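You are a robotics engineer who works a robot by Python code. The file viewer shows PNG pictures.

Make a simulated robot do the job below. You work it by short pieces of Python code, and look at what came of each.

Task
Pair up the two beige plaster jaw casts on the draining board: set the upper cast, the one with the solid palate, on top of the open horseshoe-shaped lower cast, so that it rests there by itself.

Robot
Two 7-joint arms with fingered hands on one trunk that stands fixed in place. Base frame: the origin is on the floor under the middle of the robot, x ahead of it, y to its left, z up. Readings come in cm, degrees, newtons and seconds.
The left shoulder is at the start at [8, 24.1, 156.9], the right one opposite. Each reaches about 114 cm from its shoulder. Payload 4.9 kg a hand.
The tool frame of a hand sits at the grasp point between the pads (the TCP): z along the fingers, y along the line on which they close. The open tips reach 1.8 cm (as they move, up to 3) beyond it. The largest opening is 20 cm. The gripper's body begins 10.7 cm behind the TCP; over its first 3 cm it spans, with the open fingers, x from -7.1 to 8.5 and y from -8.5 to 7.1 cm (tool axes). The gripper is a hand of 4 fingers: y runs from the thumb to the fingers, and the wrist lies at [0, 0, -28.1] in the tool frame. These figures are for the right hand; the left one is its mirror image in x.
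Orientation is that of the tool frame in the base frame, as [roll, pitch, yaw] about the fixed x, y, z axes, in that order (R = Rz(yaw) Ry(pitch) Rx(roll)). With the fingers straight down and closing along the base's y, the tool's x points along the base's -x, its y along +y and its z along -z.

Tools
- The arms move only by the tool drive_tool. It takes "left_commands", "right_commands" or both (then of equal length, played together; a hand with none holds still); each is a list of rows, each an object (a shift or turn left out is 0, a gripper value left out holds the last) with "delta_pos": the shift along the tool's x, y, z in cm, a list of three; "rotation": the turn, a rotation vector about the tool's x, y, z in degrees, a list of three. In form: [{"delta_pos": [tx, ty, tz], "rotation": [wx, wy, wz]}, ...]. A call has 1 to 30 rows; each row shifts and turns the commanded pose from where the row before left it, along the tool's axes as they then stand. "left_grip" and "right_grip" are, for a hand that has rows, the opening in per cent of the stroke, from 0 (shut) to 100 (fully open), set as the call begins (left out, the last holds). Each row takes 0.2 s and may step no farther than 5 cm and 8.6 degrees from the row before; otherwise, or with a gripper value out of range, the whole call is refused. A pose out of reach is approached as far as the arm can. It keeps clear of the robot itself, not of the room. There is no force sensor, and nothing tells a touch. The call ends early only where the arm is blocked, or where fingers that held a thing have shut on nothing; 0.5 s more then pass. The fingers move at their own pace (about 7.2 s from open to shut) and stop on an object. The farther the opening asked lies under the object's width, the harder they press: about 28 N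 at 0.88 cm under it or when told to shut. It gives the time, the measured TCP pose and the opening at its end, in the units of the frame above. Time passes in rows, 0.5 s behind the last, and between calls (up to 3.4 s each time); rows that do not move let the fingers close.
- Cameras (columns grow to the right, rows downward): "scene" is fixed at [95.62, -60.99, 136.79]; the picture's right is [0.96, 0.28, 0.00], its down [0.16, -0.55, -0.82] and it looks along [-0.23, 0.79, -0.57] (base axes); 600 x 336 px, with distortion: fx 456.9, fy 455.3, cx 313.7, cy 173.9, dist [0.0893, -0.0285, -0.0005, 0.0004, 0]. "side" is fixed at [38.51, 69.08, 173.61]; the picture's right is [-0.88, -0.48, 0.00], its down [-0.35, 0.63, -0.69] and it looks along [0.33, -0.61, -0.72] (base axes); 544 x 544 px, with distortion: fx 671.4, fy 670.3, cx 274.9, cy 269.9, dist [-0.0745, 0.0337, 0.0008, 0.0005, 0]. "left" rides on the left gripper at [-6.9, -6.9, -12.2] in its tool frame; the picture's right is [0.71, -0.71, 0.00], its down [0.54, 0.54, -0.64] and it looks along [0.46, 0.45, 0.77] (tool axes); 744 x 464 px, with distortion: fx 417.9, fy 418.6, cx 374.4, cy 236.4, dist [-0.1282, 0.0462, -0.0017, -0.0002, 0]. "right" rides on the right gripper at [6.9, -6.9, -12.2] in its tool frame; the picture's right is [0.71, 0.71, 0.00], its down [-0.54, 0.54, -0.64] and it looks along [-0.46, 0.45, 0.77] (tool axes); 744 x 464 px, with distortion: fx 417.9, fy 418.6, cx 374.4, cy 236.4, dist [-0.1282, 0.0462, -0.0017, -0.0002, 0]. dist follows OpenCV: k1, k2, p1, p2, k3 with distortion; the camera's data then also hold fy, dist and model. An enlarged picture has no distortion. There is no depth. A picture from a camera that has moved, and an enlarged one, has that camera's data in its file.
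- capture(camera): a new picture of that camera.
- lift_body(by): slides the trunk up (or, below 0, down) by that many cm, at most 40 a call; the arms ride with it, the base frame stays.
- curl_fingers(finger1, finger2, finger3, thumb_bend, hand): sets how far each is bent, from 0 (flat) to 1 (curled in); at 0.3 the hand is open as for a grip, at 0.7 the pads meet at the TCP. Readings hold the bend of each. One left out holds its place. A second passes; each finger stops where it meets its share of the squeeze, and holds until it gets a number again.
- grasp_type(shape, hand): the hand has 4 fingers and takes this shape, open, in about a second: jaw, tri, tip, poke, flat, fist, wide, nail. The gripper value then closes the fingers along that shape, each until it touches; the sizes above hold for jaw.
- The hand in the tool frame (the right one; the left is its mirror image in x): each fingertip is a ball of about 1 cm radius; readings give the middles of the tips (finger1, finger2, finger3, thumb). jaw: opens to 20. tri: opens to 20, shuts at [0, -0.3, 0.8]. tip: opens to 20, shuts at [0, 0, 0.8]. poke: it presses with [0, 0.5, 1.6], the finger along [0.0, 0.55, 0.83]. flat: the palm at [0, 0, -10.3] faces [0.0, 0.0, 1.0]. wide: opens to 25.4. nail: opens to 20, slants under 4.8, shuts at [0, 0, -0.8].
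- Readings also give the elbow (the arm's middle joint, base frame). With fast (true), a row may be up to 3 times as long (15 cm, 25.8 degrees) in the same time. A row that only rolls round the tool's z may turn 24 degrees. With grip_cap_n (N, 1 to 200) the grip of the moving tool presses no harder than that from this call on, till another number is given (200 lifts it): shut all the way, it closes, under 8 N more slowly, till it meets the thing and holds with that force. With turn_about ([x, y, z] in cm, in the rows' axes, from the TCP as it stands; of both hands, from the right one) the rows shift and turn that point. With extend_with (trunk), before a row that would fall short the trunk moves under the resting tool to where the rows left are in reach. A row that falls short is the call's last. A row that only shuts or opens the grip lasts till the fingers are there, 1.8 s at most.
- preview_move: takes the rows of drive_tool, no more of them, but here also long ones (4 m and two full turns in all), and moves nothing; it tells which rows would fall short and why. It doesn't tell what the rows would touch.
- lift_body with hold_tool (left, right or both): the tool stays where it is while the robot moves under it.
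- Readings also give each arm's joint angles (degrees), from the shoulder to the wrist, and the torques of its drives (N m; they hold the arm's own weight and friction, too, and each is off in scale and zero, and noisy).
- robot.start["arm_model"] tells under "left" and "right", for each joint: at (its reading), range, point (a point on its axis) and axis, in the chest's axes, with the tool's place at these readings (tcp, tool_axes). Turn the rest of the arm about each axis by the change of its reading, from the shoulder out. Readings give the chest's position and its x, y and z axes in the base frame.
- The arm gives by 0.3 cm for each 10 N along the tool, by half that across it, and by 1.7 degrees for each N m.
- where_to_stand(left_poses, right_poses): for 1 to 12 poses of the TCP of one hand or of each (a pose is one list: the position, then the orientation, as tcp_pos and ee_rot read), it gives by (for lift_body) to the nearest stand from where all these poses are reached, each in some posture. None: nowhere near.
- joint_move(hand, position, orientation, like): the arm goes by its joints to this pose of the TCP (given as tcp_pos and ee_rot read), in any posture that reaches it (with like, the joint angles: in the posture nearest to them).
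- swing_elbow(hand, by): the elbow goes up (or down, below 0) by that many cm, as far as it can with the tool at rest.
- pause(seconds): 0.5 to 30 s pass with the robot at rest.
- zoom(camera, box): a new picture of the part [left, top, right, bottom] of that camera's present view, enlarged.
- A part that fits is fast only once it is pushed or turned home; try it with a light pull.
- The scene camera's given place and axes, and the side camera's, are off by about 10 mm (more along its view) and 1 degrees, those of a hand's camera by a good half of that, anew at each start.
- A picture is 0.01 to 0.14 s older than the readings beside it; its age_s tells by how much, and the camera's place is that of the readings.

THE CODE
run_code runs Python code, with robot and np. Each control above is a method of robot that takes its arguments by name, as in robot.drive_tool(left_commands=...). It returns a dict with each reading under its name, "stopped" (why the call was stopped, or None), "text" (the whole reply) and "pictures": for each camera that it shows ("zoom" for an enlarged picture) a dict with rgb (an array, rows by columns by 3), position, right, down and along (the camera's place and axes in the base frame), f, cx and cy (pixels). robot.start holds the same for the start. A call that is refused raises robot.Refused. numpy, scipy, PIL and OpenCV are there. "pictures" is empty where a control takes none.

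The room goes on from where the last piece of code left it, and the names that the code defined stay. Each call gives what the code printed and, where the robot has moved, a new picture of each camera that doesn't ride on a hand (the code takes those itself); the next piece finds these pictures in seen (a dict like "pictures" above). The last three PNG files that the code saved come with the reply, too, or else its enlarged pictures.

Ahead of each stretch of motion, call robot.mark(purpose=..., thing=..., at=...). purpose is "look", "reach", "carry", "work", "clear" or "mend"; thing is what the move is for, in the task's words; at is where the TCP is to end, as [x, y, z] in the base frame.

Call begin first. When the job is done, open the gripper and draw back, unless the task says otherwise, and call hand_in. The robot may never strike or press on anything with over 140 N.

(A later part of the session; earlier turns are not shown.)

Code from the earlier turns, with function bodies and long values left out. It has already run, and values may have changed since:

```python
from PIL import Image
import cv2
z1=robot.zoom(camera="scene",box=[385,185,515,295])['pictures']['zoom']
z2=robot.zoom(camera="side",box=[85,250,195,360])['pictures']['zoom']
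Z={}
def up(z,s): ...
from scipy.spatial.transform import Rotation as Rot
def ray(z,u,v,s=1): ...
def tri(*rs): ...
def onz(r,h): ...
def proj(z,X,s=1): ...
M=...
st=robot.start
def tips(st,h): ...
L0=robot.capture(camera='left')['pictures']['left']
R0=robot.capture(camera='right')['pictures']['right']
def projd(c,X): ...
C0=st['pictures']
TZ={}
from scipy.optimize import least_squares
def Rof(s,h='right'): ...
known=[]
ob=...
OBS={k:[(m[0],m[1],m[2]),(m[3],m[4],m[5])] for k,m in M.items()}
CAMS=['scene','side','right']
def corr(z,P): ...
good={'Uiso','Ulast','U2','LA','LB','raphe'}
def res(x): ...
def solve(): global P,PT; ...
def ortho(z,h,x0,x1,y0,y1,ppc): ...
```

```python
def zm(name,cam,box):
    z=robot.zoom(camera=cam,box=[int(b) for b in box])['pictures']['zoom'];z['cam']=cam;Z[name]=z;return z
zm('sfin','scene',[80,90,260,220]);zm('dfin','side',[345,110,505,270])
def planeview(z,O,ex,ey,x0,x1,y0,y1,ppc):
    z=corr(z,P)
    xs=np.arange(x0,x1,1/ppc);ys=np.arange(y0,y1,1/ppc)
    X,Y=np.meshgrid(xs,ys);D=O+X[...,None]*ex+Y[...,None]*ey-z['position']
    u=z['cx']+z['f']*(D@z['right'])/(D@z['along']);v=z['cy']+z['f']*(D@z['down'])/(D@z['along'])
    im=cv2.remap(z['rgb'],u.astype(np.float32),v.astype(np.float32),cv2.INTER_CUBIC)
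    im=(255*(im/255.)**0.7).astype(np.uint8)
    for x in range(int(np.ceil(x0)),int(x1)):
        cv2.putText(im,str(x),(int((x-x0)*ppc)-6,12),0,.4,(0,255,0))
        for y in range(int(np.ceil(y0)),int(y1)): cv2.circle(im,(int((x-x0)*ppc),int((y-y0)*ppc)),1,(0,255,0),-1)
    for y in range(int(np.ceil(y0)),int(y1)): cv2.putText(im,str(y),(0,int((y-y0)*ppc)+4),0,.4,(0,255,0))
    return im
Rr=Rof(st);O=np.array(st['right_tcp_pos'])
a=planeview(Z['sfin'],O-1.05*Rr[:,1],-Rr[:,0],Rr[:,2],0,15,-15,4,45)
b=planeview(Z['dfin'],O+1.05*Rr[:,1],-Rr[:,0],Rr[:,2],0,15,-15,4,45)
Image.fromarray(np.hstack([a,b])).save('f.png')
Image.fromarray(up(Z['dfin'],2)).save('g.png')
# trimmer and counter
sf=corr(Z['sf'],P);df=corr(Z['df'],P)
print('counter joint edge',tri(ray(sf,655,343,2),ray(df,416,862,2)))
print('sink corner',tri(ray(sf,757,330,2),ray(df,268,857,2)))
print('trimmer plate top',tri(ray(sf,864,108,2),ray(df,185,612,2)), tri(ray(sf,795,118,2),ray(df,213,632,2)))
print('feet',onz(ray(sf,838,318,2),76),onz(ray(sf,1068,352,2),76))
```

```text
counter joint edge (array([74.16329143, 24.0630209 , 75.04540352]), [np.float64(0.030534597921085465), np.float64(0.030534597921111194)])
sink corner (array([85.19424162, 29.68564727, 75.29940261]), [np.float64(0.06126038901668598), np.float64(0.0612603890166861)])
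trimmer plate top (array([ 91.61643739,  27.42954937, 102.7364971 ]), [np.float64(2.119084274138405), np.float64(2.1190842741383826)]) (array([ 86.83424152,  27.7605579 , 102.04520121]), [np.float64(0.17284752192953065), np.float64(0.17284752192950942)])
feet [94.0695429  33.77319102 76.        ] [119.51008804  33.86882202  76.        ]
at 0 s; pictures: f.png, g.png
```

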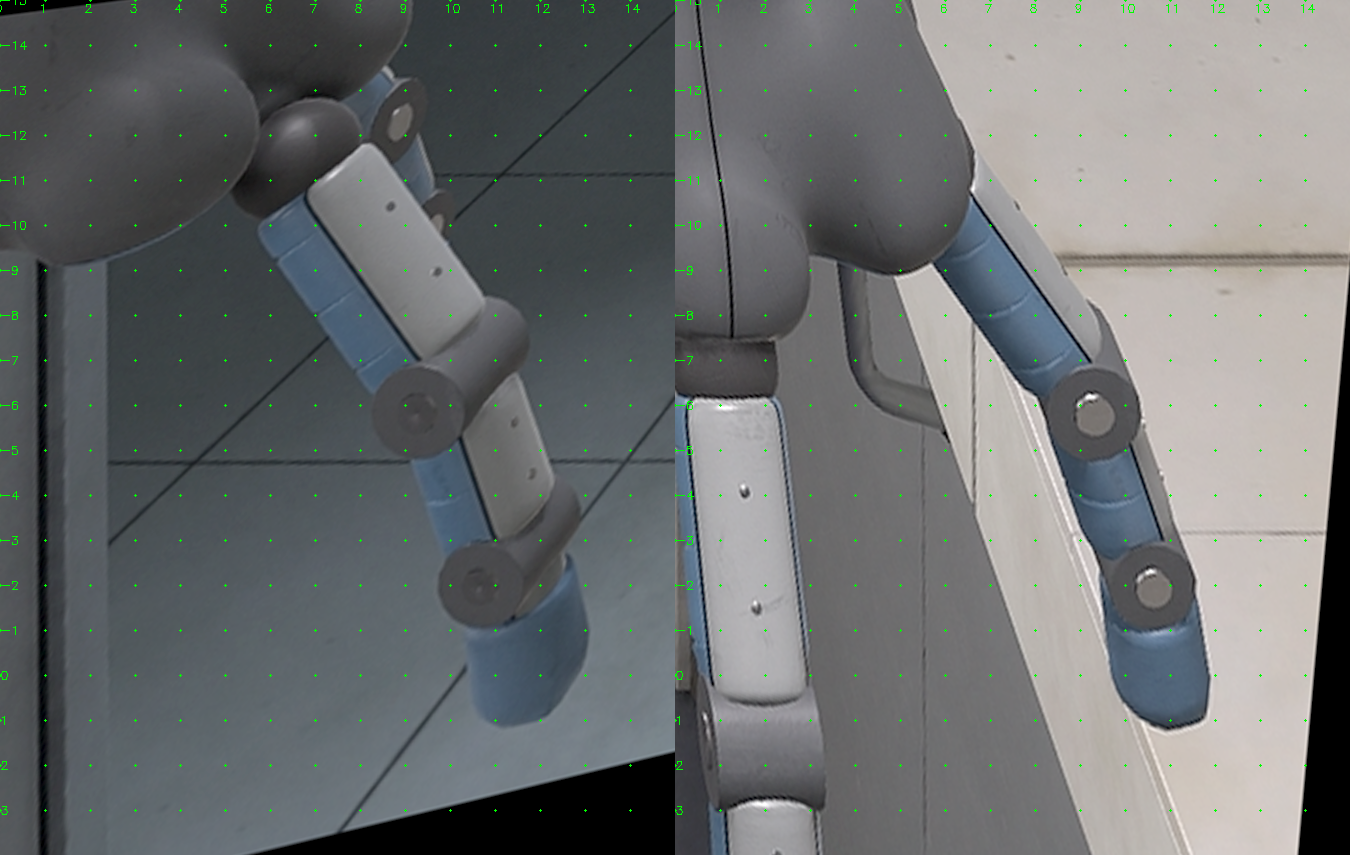

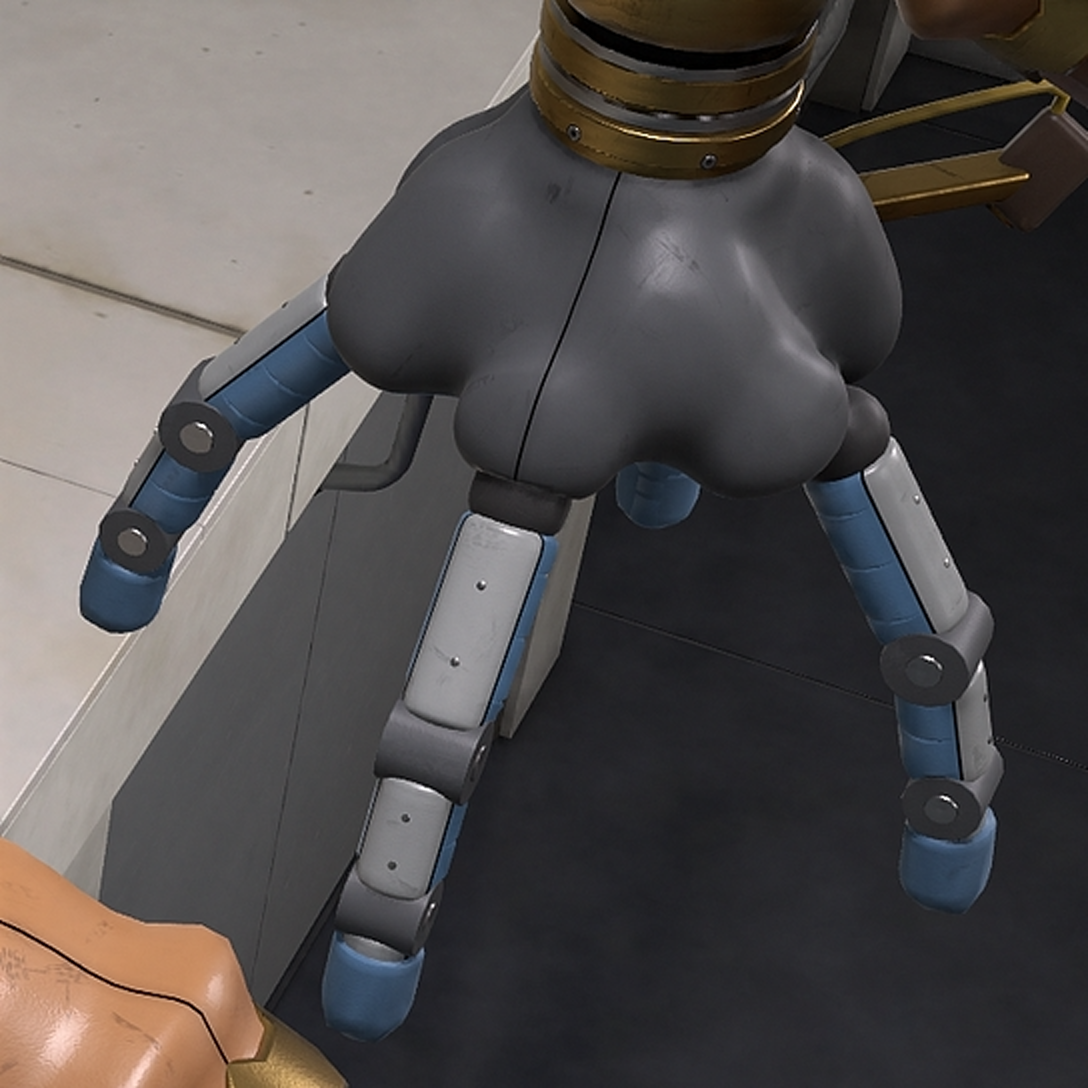

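```python
def Rtool(a,t):
    a=np.radians(a);t=np.radians(t)
    z=np.array([np.sin(t)*np.cos(a),np.sin(t)*np.sin(a),-np.cos(t)]);y=np.array([-np.sin(a),np.cos(a),0]);return np.array([np.cross(y,z),y,z]).T
def pose(p,R): return [float(v) for v in p]+[float(v) for v in Rot.from_matrix(R).as_euler('xyz',degrees=True)]
for t in (28,30,32,34,36,38):
    R=Rtool(-39,t);p=np.array([104.9,2.4,76.2])-1.75*R[:,2]
    r=robot.where_to_stand(left_poses=[pose(p,R),pose(p+[-1,0,6],R)])
    print(t,r['text'])
print(onz(ray(df,935,1050,2),8),onz(ray(sf,325,600,2),8))
Z['rf']=zm('rf','right',[0,0,744,464]);rf=corr(Z['rf'],P)
print('bucket',onz(ray(rf,250,110),25))
R=Rtool(-39,33)
def rows_between(p0,R0,p1,R1,n):
    rv=Rot.from_matrix(R0.T@R1).as_rotvec();rows=[];Rp=R0;pp=np.array(p0,float)
    for i in range(1,n+1):
        s=i/n
        Rn=R0@Rot.from_rotvec(rv*s).as_matrix();pn=np.array(p0)+(np.array(p1)-p0)*s
        rows.append({'delta_pos':(Rp.T@(pn-pp)).tolist(),'rotation':Rot.from_matrix(Rp.T@Rn).as_rotvec(degrees=True).tolist()});Rp=Rn;pp=pn
    return rows
print(robot.preview_move(left_commands=rows_between(np.array(st['left_tcp_pos']),Rof(st,'left'),[88,8,91],R,12))['text'])
```

```text
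28 by: None
30 by: None
32 by: None
34 by: None
36 by: None
38 by: None
[ 25.91767147 -15.32268891   8.        ] [15.66401184 25.78010052  8.        ]
bucket [ 91.74900618 -22.36360631  25.        ]
every row is in reach
left fingertips at the last pose, as now bent (base frame): [[95.4, 1.9, 96.3], [95.2, 16.2, 90.3], [81.1, 13.5, 84.4], [81.3, -0.9, 90.4]]
at 0 s; pictures: scene, side, 037_zoom.png
```

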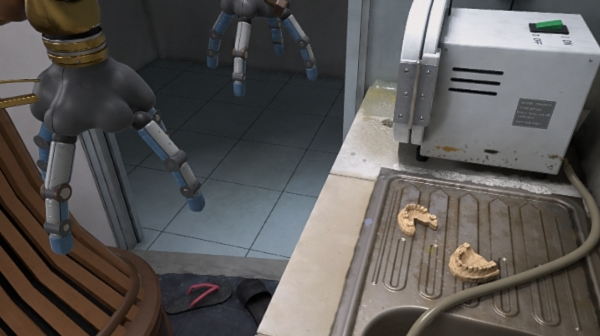

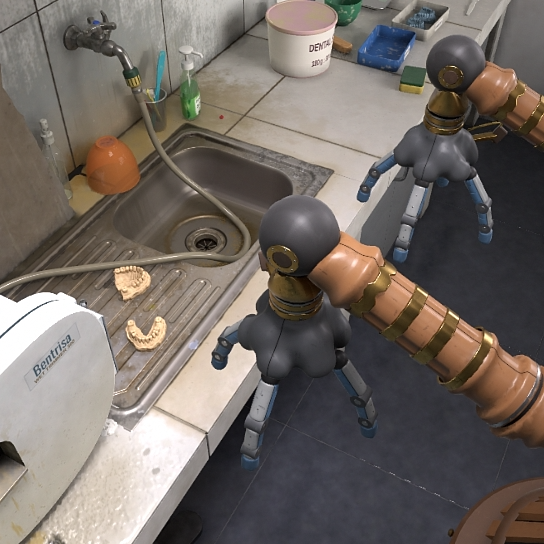

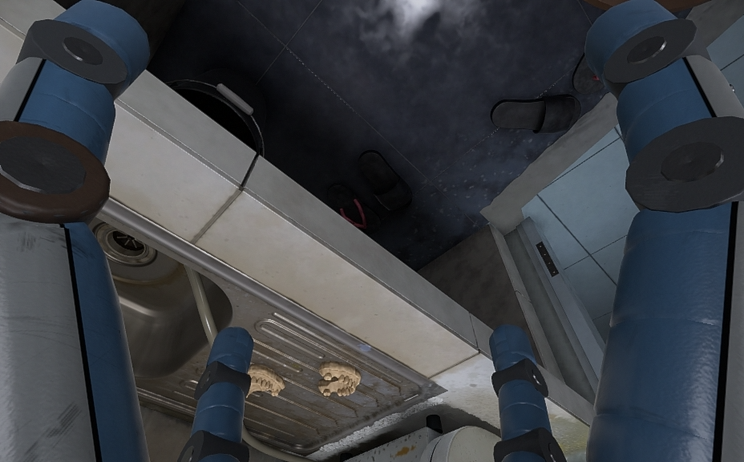

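```python
AM=st['arm_model']
def fk(q,h='left',s=None,lift=0):
    s=s or st;m=AM[h];R=np.eye(3);t=np.zeros(3);pts=[]
    for i in range(7):
        p=np.array(m['point'][i]);a=np.array(m['axis'][i]);a=a/np.linalg.norm(a)
        pts.append(R@p+t)
        Ri=Rot.from_rotvec(a*np.radians(q[i]-m['at'][i])).as_matrix()
        t=t+R@(p-Ri@p);R=R@Ri
    C=np.array(s['chest axes']).T;c=np.array(s['chest position'])+[0,0,lift]
    return c+C@(R@np.array(m['tcp'])+t),C@R@np.array(m['tool_axes']).T,[c+C@p for p in pts]
q=list(AM['left']['at'])
for e in (2,5,10,15,20,25,30,40):
    q[3]=e;_,_,pts=fk(q);print(e,np.linalg.norm(pts[5]-pts[1]).round(2))
sh=pts[1];print(sh)
for t in (33,38,45,50,55,60):
    R=Rtool(-39,t);p=np.array([104.9,2.4,76.2])-1.75*R[:,2]
    w=p-28.1*R[:,2]
    print(t,w.round(1),np.linalg.norm((w-sh)[:2]).round(1),robot.where_to_stand(left_poses=[pose(p,R)])['text'])
R=Rtool(-39,35);p=np.array([104.9,2.4,76.2])-1.75*R[:,2]
print(robot.preview_move(left_commands=rows_between(np.array(st['left_tcp_pos']),Rof(st,'left'),p,R,2))['text'])
for t in (30,32,34,36):
    R=Rtool(-39,t);p=np.array([104.9,2.4,76.2+52])-1.75*R[:,2]
    print(t,np.linalg.norm(p-28.1*R[:,2]-sh),robot.preview_move(left_commands=rows_between(np.array(st['left_tcp_pos']),Rof(st,'left'),p,R,20))['text'])
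```

```text
2 86.14
5 86.29
10 86.41
15 86.36
20 86.14
25 85.77
30 85.23
40 83.66
[  7.940132  24.120004 156.942909]
33 [ 92.3  12.6 101.2] 85.1 by: None
38 [90.6 14.  99.7] 83.3 by: None
45 [88.5 15.7 97.3] 81.0 by: -50.0
50 [87.1 16.8 95.4] 79.5 by: -50.0
55 [85.9 17.8 93.3] 78.2 by: -50.0
60 [84.8 18.7 91.1] 77.1 by: -50.0
left hand would fall short: row 2 (row 2: the arm is stretched; short by 17.2 cm and 16.0 degrees; the last pose is in reach with the trunk moved by -40.0 cm; with extend_with the robot looks for a place from which the rows are in reach)
left fingertips at the last pose, as now bent (base frame): [[111.4, -2.9, 83.3], [111.3, 11.3, 77.0], [97.4, 8.4, 70.7], [97.5, -5.8, 77.0]]
30 86.29497634708918 every row is in reach
left fingertips at the last pose, as now bent (base frame): [[111.9, -3.3, 134.5], [111.4, 11.3, 129.0], [97.1, 8.7, 123.5], [97.6, -5.8, 129.0]]
32 85.54919014491779 every row is in reach
left fingertips at the last pose, as now bent (base frame): [[111.7, -3.2, 134.8], [111.3, 11.2, 129.0], [97.2, 8.6, 123.2], [97.5, -5.8, 129.0]]
34 84.82752546352212 every row is in reach
left fingertips at the last pose, as now bent (base frame): [[111.5, -3.0, 135.1], [111.3, 11.3, 128.9], [97.3, 8.5, 122.8], [97.5, -5.8, 129.0]]
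36 84.13149332883151 every row is in reach
left fingertips at the last pose, as now bent (base frame): [[111.3, -2.8, 135.5], [111.3, 11.3, 129.0], [97.5, 8.4, 122.5], [97.5, -5.8, 129.0]]
at 0 s; pictures: scene, side
```

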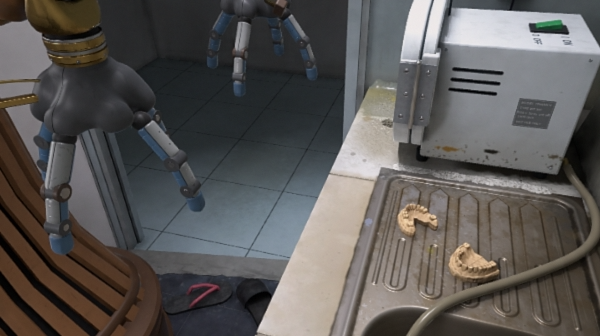

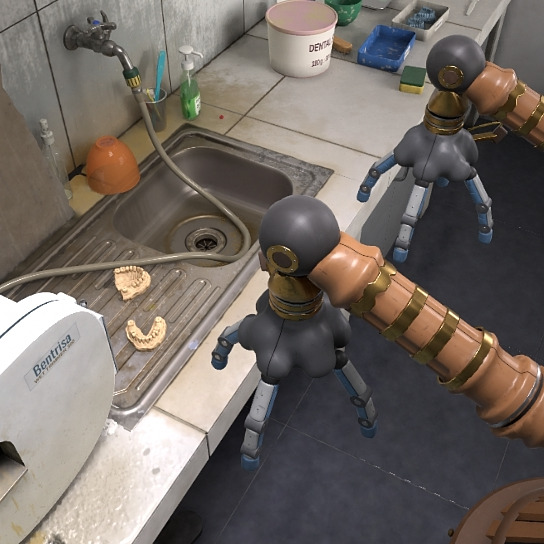

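```python
for u,v in [(0,205),(40,290),(80,365),(140,430),(200,470),(260,500),(325,590)]:
    p,d=ray(sf,u,v,2);s=-(p[:2]@d[:2])/(d[:2]@d[:2]);X=p+s*d;print((u,v),X.round(1),np.linalg.norm(X[:2]).round(1))
print([onz(ray(sf,*a,2),75).round(1) for a in [(655,343),(510,660)]],[onz(ray(df,*a,2),75).round(1) for a in [(700,472),(1010,30)]])
zm('lf','left',[0,0,744,464])
Image.fromarray(up(Z['lf'],1.5)).save('lf.png')
zm('trim','scene',[370,0,600,190]);Image.fromarray(up(Z['trim'],2)).save('trim.png')
```

```text
(0, 205) [ 5.2  7.  91.4] 8.7
(40, 290) [ 5.4  7.2 80.5] 9.0
(80, 365) [ 5.9  7.7 69.5] 9.7
(140, 430) [ 8.3 10.2 57.7] 13.1
(200, 470) [12.1 13.6 48.6] 18.2
(260, 500) [17.1 17.2 40.7] 24.3
(325, 590) [21.7 19.9 19.4] 29.4
[array([74.2, 24.1, 75. ]), array([ 74.2, -20.4,  75. ])] [array([ 72.4, -31.6,  75. ]), array([  70.1, -155.8,   75. ])]
at 0 s; pictures: lf.png, trim.png
```

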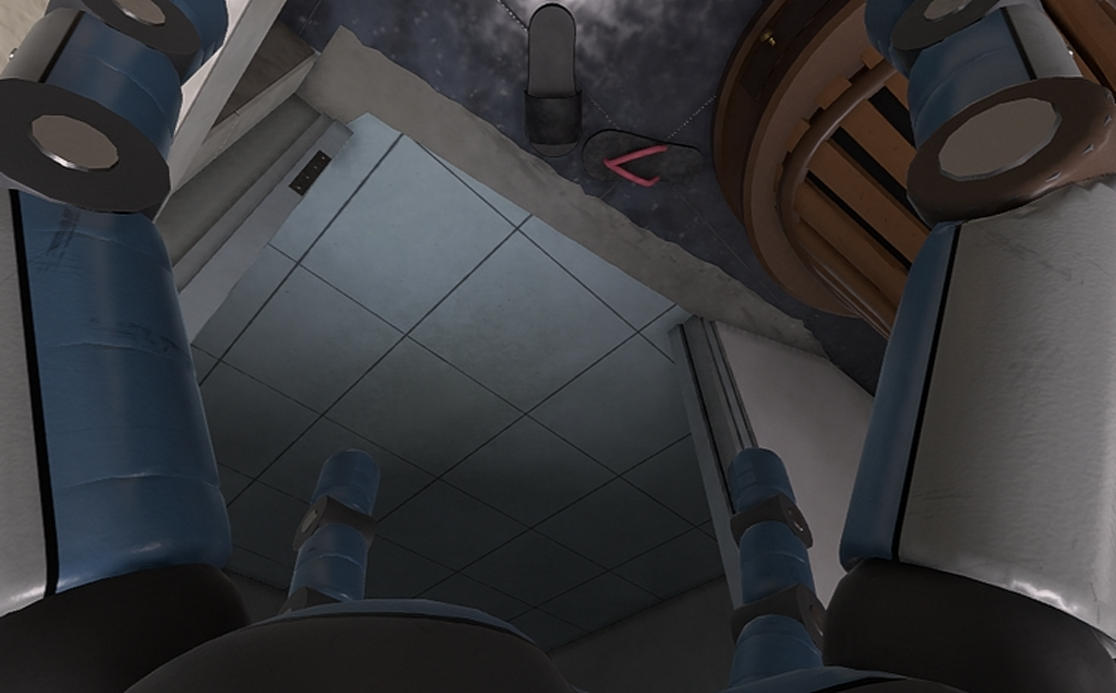

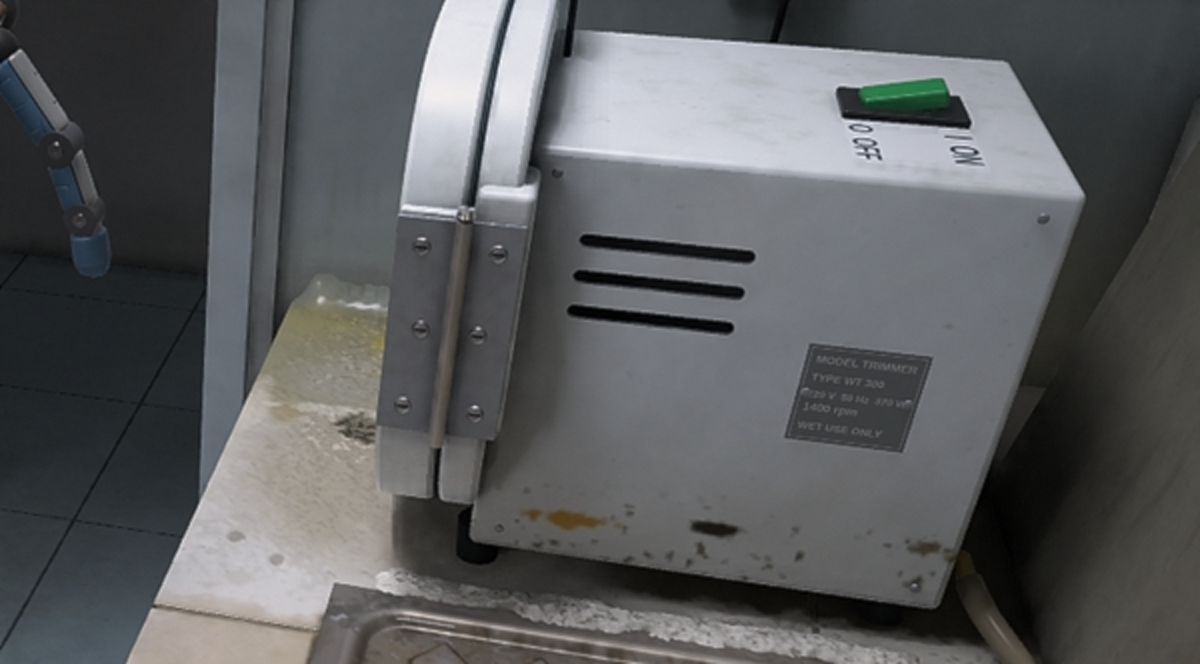

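```python
def show(r):
    global cur
    cur=r
    for k in ('stopped','t','left_tcp_pos','left_ee_rot','left_opening','left_shape','left_bend','left_fingertips','left_joint angles','left_joint torques','left_elbow','right_tcp_pos','chest position'):
        print(k,r.get(k))
robot.mark(purpose="reach",thing="upper cast",at=[104.1,3.0,77.6])
show(robot.grasp_type(shape="poke",hand="left"))
zm('sh1','scene',[180,0,340,100]);zm('dh1','side',[200,280,400,480])
Image.fromarray(up(Z['sh1'],2)).save('a.png');Image.fromarray(up(Z['dh1'],1.5)).save('b.png')
Image.fromarray(robot.capture(camera='left')['pictures']['left']['rgb']).save('c.png')
```

```text
stopped None
t 1.6
left_tcp_pos [58.75, 24.6, 99.24]
left_ee_rot [-180.0, -0.1, -180.0]
left_opening 0.0
left_shape poke
left_bend [0.75, 0.74, 0.75, 0.85]
left_fingertips [[-3.3, -0.04, -3.68], [0.0, 3.31, -3.48], [3.31, 0.04, -3.69], [0.02, 0.42, 0.52]]
left_joint angles [-4.2, 9.4, 5.4, 106.1, -1.0, -115.4, 88.5]
left_joint torques [-0.21, 15.78, 0.26, 8.8, 0.11, 0.25, 0.15]
left_elbow [19.57, 23.8, 113.09]
right_tcp_pos [55.65, -18.79, 98.25]
chest position [0.47, 0.05, 156.93]
at 2 s; pictures: scene, side, a.png, b.png, c.png
```

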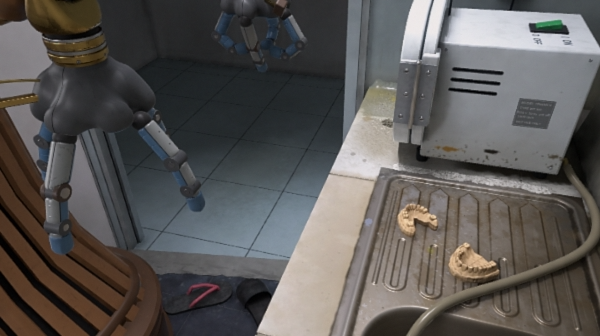

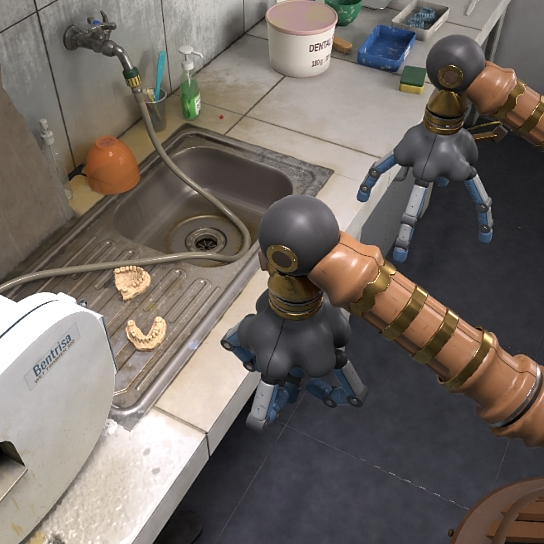

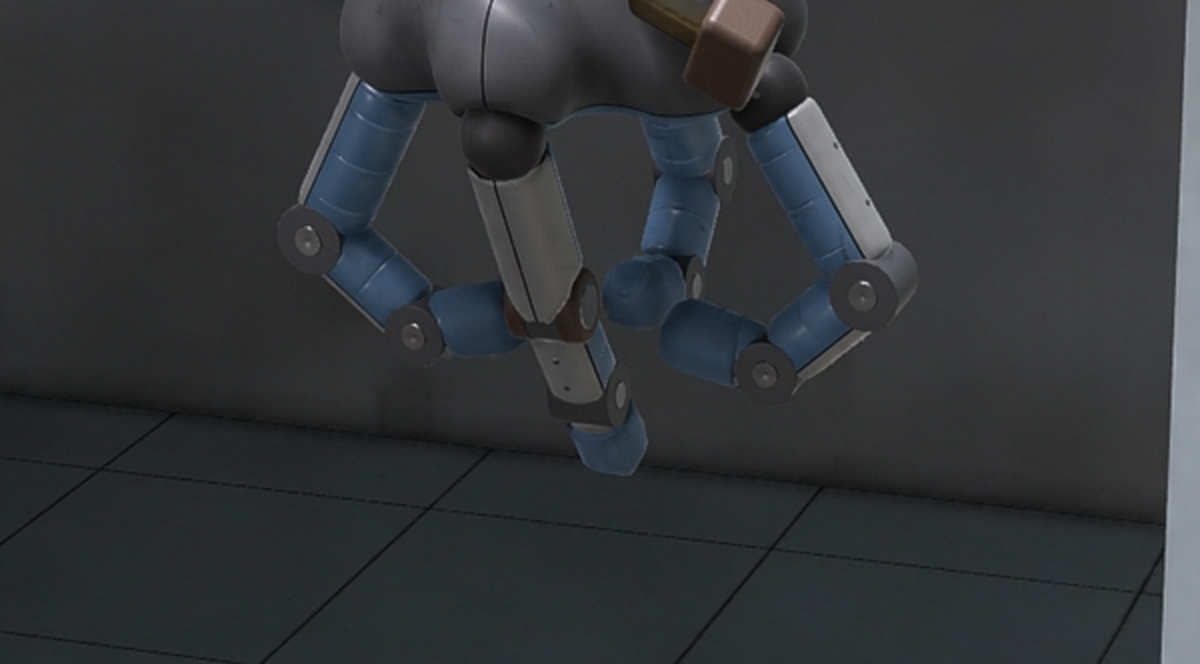

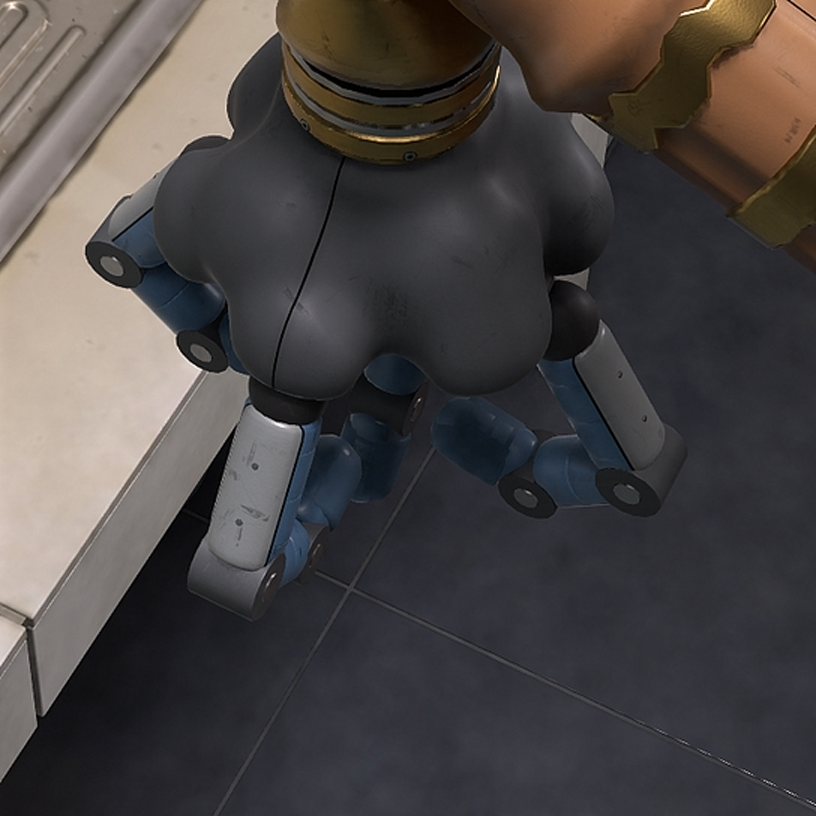

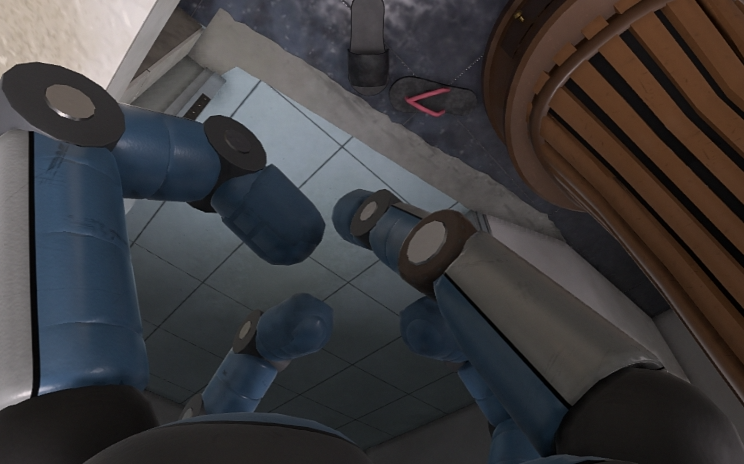

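```python
show(robot.curl_fingers(finger1=0.33,finger2=0.52,thumb_bend=0.52,hand="left"))
zm('sh1','scene',[180,0,340,100]);zm('dh1','side',[200,280,400,480])
Rl=Rof(cur,'left');O=np.array(cur['left_tcp_pos'])
a=planeview(Z['sh1'],O-1.05*Rl[:,1],Rl[:,0],Rl[:,2],-2,13,-15,4,45)
b=planeview(Z['dh1'],O+1.05*Rl[:,1],Rl[:,0],Rl[:,2],-2,13,-15,4,45)
Image.fromarray(np.hstack([a,b])).save('f.png')
Image.fromarray(robot.capture(camera='left')['pictures']['left']['rgb']).save('c.png')
```

```text
stopped None
t 3.0
left_tcp_pos [58.75, 24.6, 99.23]
left_ee_rot [-180.0, -0.1, -180.0]
left_opening 6.28
left_shape fingers
left_bend [0.61, 0.72, 0.75, 0.33]
left_fingertips [[-4.67, 0.02, -1.81], [0.03, 2.73, -2.05], [3.39, 0.02, -3.94], [0.0, -5.12, 1.6]]
left_joint angles [-4.2, 9.4, 5.4, 106.1, -1.0, -115.4, 88.5]
left_joint torques [-0.48, 16.01, -0.26, 8.44, 0.15, 0.2, 0.1]
left_elbow [19.57, 23.8, 113.09]
right_tcp_pos [55.65, -18.79, 98.25]
chest position [0.47, 0.05, 156.93]
at 3 s; pictures: scene, side, f.png, c.png
```

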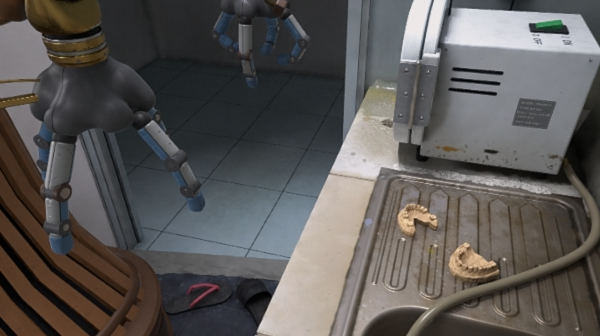

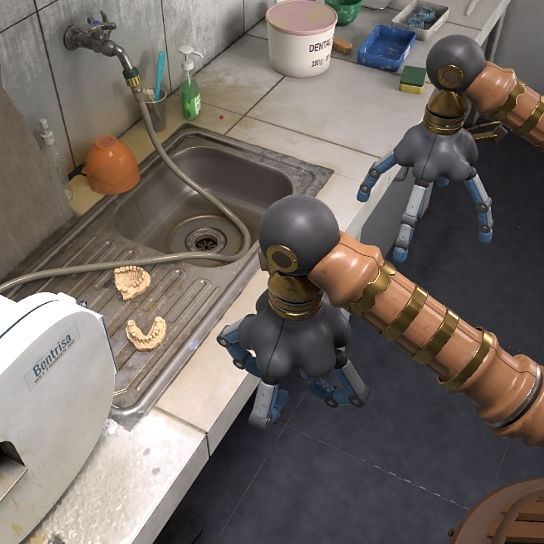

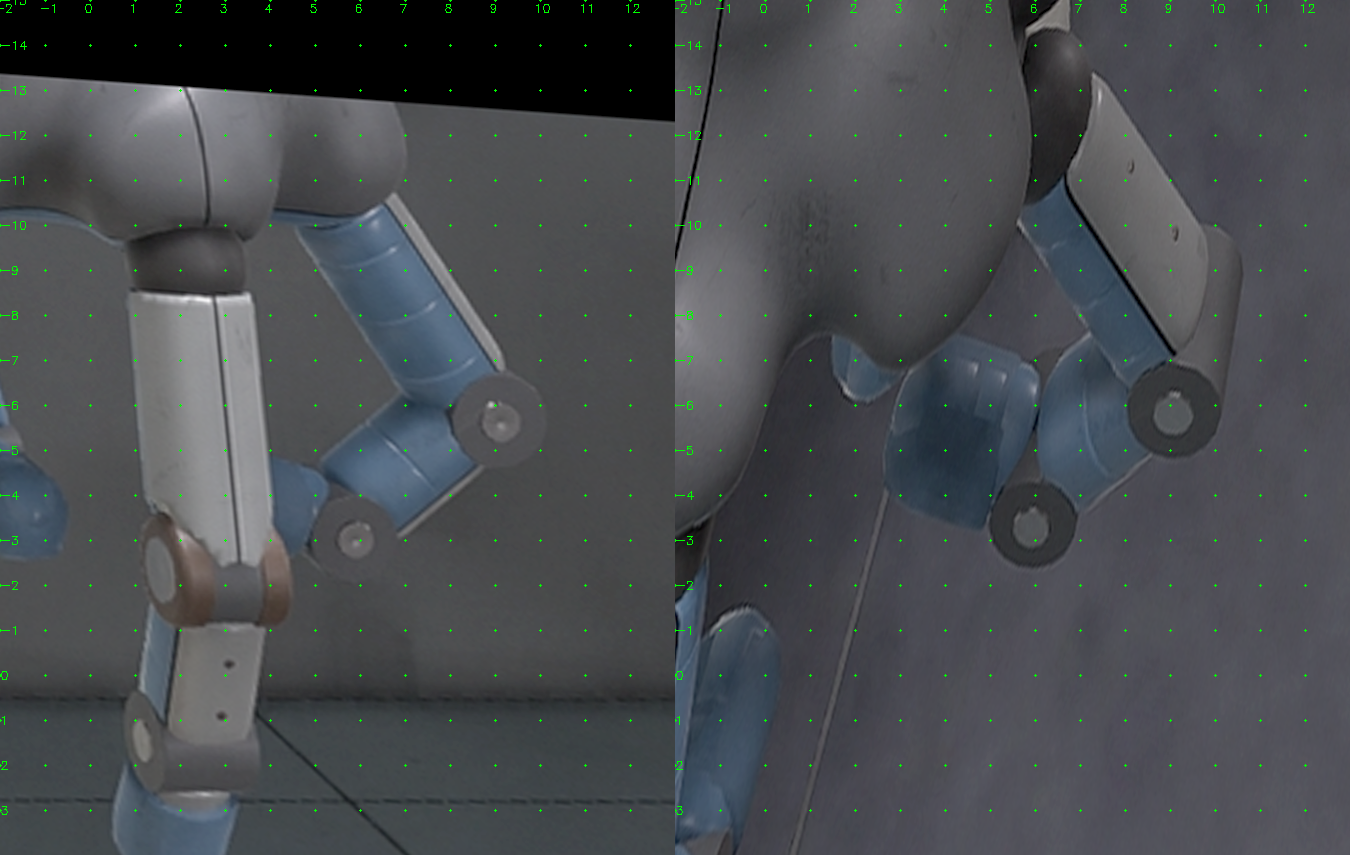

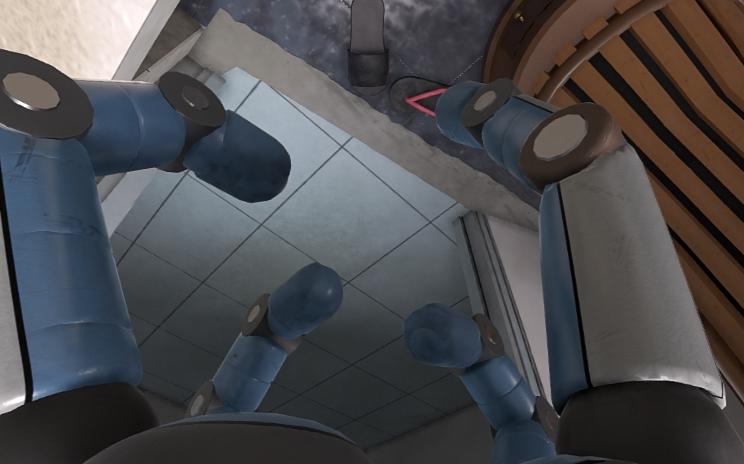

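```python
r=robot.capture(camera='left');print(r['text'])
Image.fromarray(r['pictures']['left']['rgb']).save('c.png')
```

```text
taken
at 3 s; pictures: c.png
```

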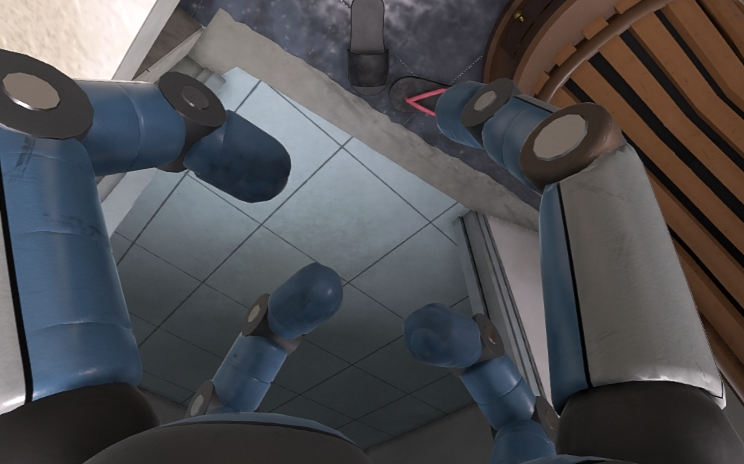

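```python
cmd_p=np.array(cur['left_tcp_pos']);cmd_R=Rof(cur,'left')
def path_rows(poses):
    rows=[];pp,Rp=cmd_p,cmd_R
    for pn,Rn in poses:
        rows.append({'delta_pos':(Rp.T@(pn-pp)).tolist(),'rotation':Rot.from_matrix(Rp.T@Rn).as_rotvec(degrees=True).tolist()});Rp=Rn;pp=pn
    return rows
def bez(ctrl,R1,n):
    pts=[cmd_p]+[np.array(c,float) for c in ctrl];rv=Rot.from_matrix(cmd_R.T@R1).as_rotvec();out=[]
    for i in range(1,n+1):
        s=0.5-0.5*np.cos(np.pi*i/n);q=list(pts)
        while len(q)>1:q=[a*(1-s)+b*s for a,b in zip(q,q[1:])]
        out.append((q[0],cmd_R@Rot.from_rotvec(rv*s).as_matrix()))
    return out
def go(ctrl,R1,n,**kw):
    global cmd_p,cmd_R
    ps=bez(ctrl,R1,n);r=robot.drive_tool(left_commands=path_rows(ps),**kw)
    cmd_p,cmd_R=ps[-1];show(r)
    print('err',(np.array(r['left_tcp_pos'])-cmd_p).round(2),Rot.from_matrix(Rof(r,'left')@cmd_R.T).as_rotvec(degrees=True).round(2))
    return r
RG=Rtool(-39,34)
r=go([[88,9,91]],RG,14)
```

```text
stopped None
t 6.3
left_tcp_pos [88.05, 9.21, 90.96]
left_ee_rot [179.9, 34.1, 141.1]
left_opening 9.38
left_shape fingers
left_bend [0.36, 0.52, 0.75, 0.52]
left_fingertips [[-9.43, -0.1, 0.77], [0.02, 5.39, 0.79], [3.39, 0.02, -3.94], [0.05, -5.43, 0.82]]
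left_joint angles [-5.5, 30.9, 2.1, 56.4, 20.7, -59.9, 48.3]
left_joint torques [0.44, 26.37, 1.31, 9.18, 1.07, 1.14, 0.17]
left_elbow [34.51, 21.67, 120.35]
right_tcp_pos [55.63, -18.81, 98.26]
chest position [0.69, -0.03, 156.88]
err [ 0.05  0.21 -0.04] [ 0.   -0.13  0.16]
at 6 s; pictures: scene, side
```

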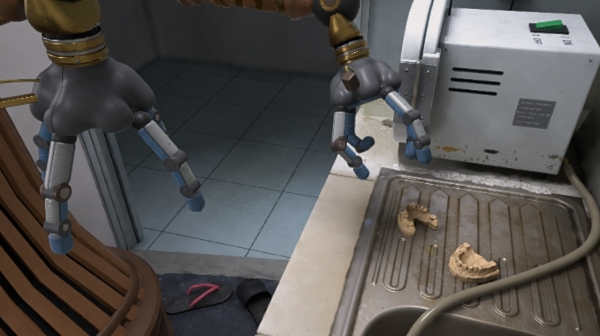

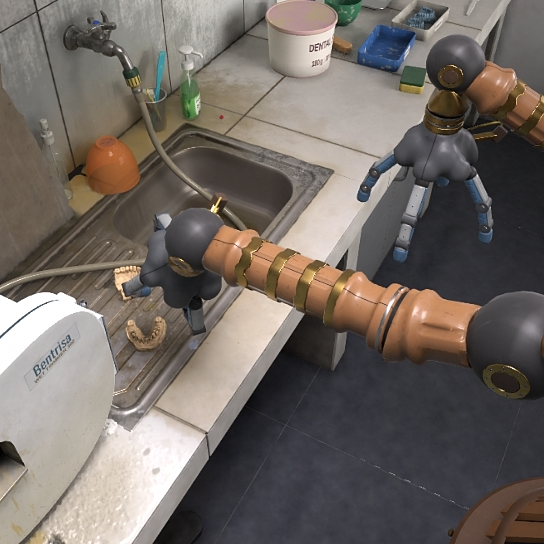

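```python
S1=cur
zm('l1f','left',[0,0,744,464]);zm('sh2','scene',[290,80,480,186])
c=robot.capture(camera='left')['pictures']['left']
print(projd(c,[105,3,76]),projd(c,[95,12,76]))
def zat(name,cam,X,hw):
    c=robot.capture(camera=cam)['pictures'][cam];H,W=c['rgb'].shape[:2]
    c['cam']=cam
    if cam in CAMS:c=corr(c,P)
    u,v=projd(c,X);hh=hw*H/W
    u=min(max(u,hw),W-hw);v=min(max(v,hh),H-hh)
    return zm(name,cam,[round(u-hw),round(v-hh),round(u+hw),round(v+hh)])
zat('l1','left',[100.5,7,76],125)
Image.fromarray(Z['l1f']['rgb']).save('a.png');Image.fromarray(up(Z['l1'],2)).save('b.png');Image.fromarray(up(Z['sh2'],2)).save('c.png')
```

```text
[271.58334751  56.90281073] [363.24236696 196.9812166 ]
at 6 s; pictures: a.png, b.png, c.png
```

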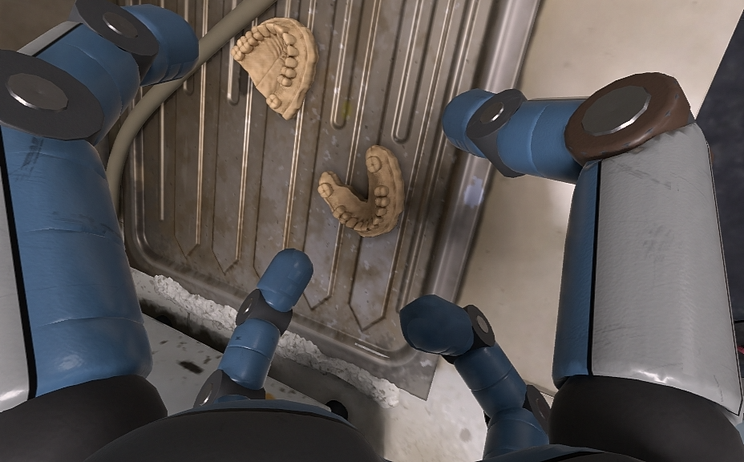

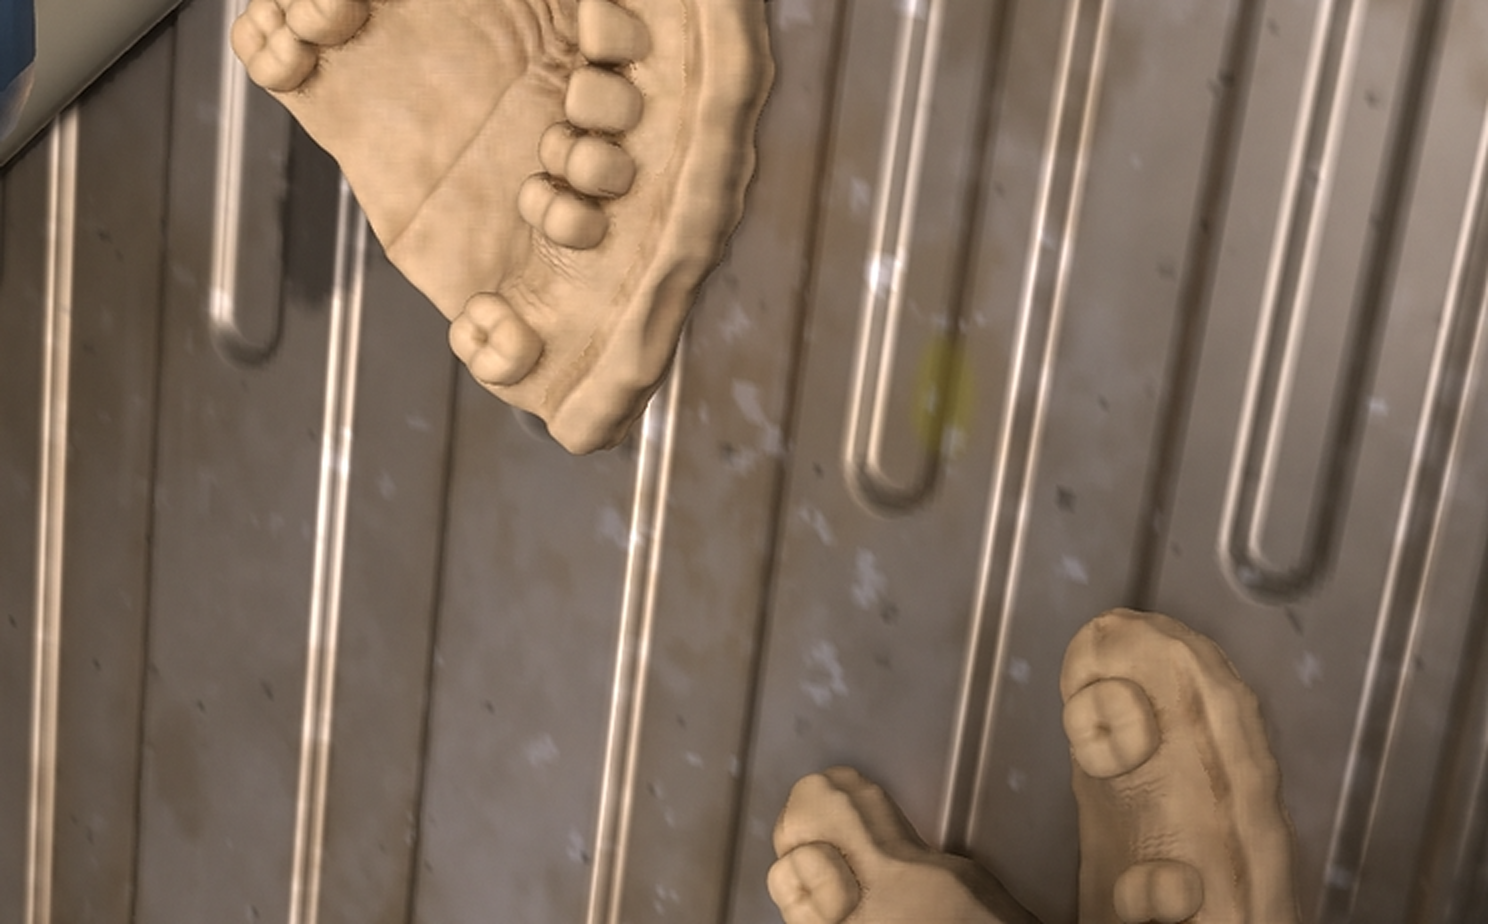

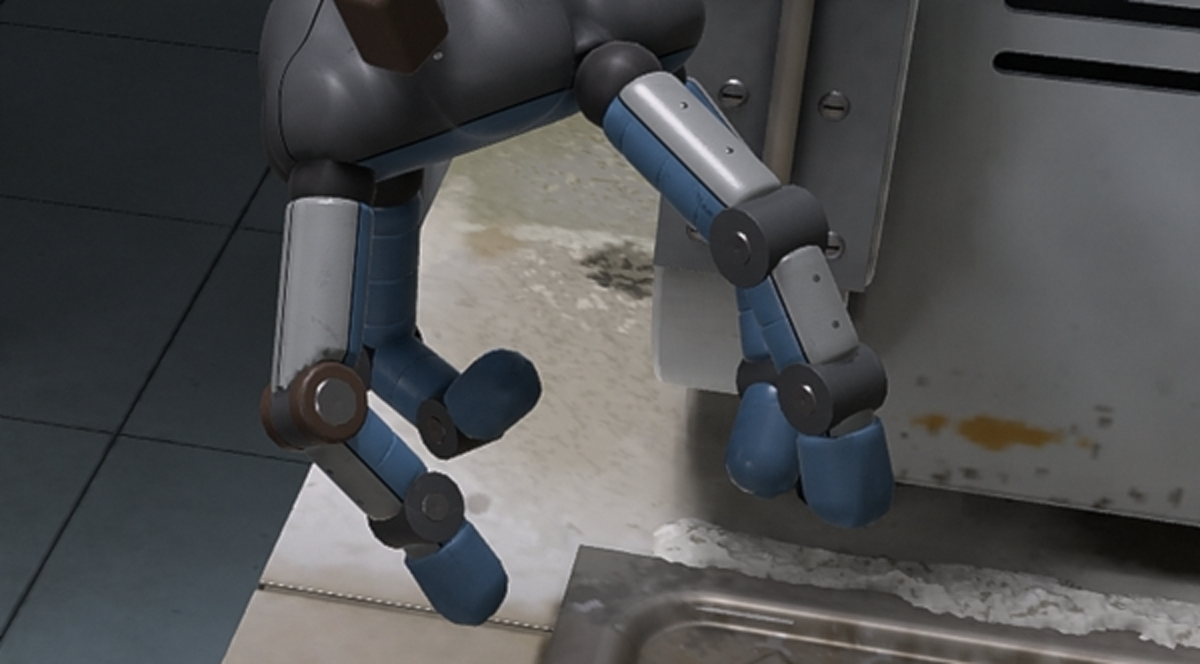

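```python
zm('l1u','left',[180,8,372,128]);zm('l1l','left',[270,132,450,244])
Image.fromarray(up(Z['l1u'],2)).save('a.png');Image.fromarray(up(Z['l1l'],2)).save('b.png')
Rl=Rof(cur,'left');O=np.array(cur['left_tcp_pos'])
zm('dh2','side',[105,235,225,355])
a=planeview(Z['sh2'],O-1.1*Rl[:,0],-Rl[:,1],Rl[:,2],0,15,-15,4,45)
b=planeview(Z['dh2'],O+1.05*Rl[:,0],Rl[:,1],Rl[:,2],0,15,-15,4,45)
Image.fromarray(np.hstack([a,b])).save('f.png')
```

```text
at 6 s; pictures: a.png, b.png, f.png
```

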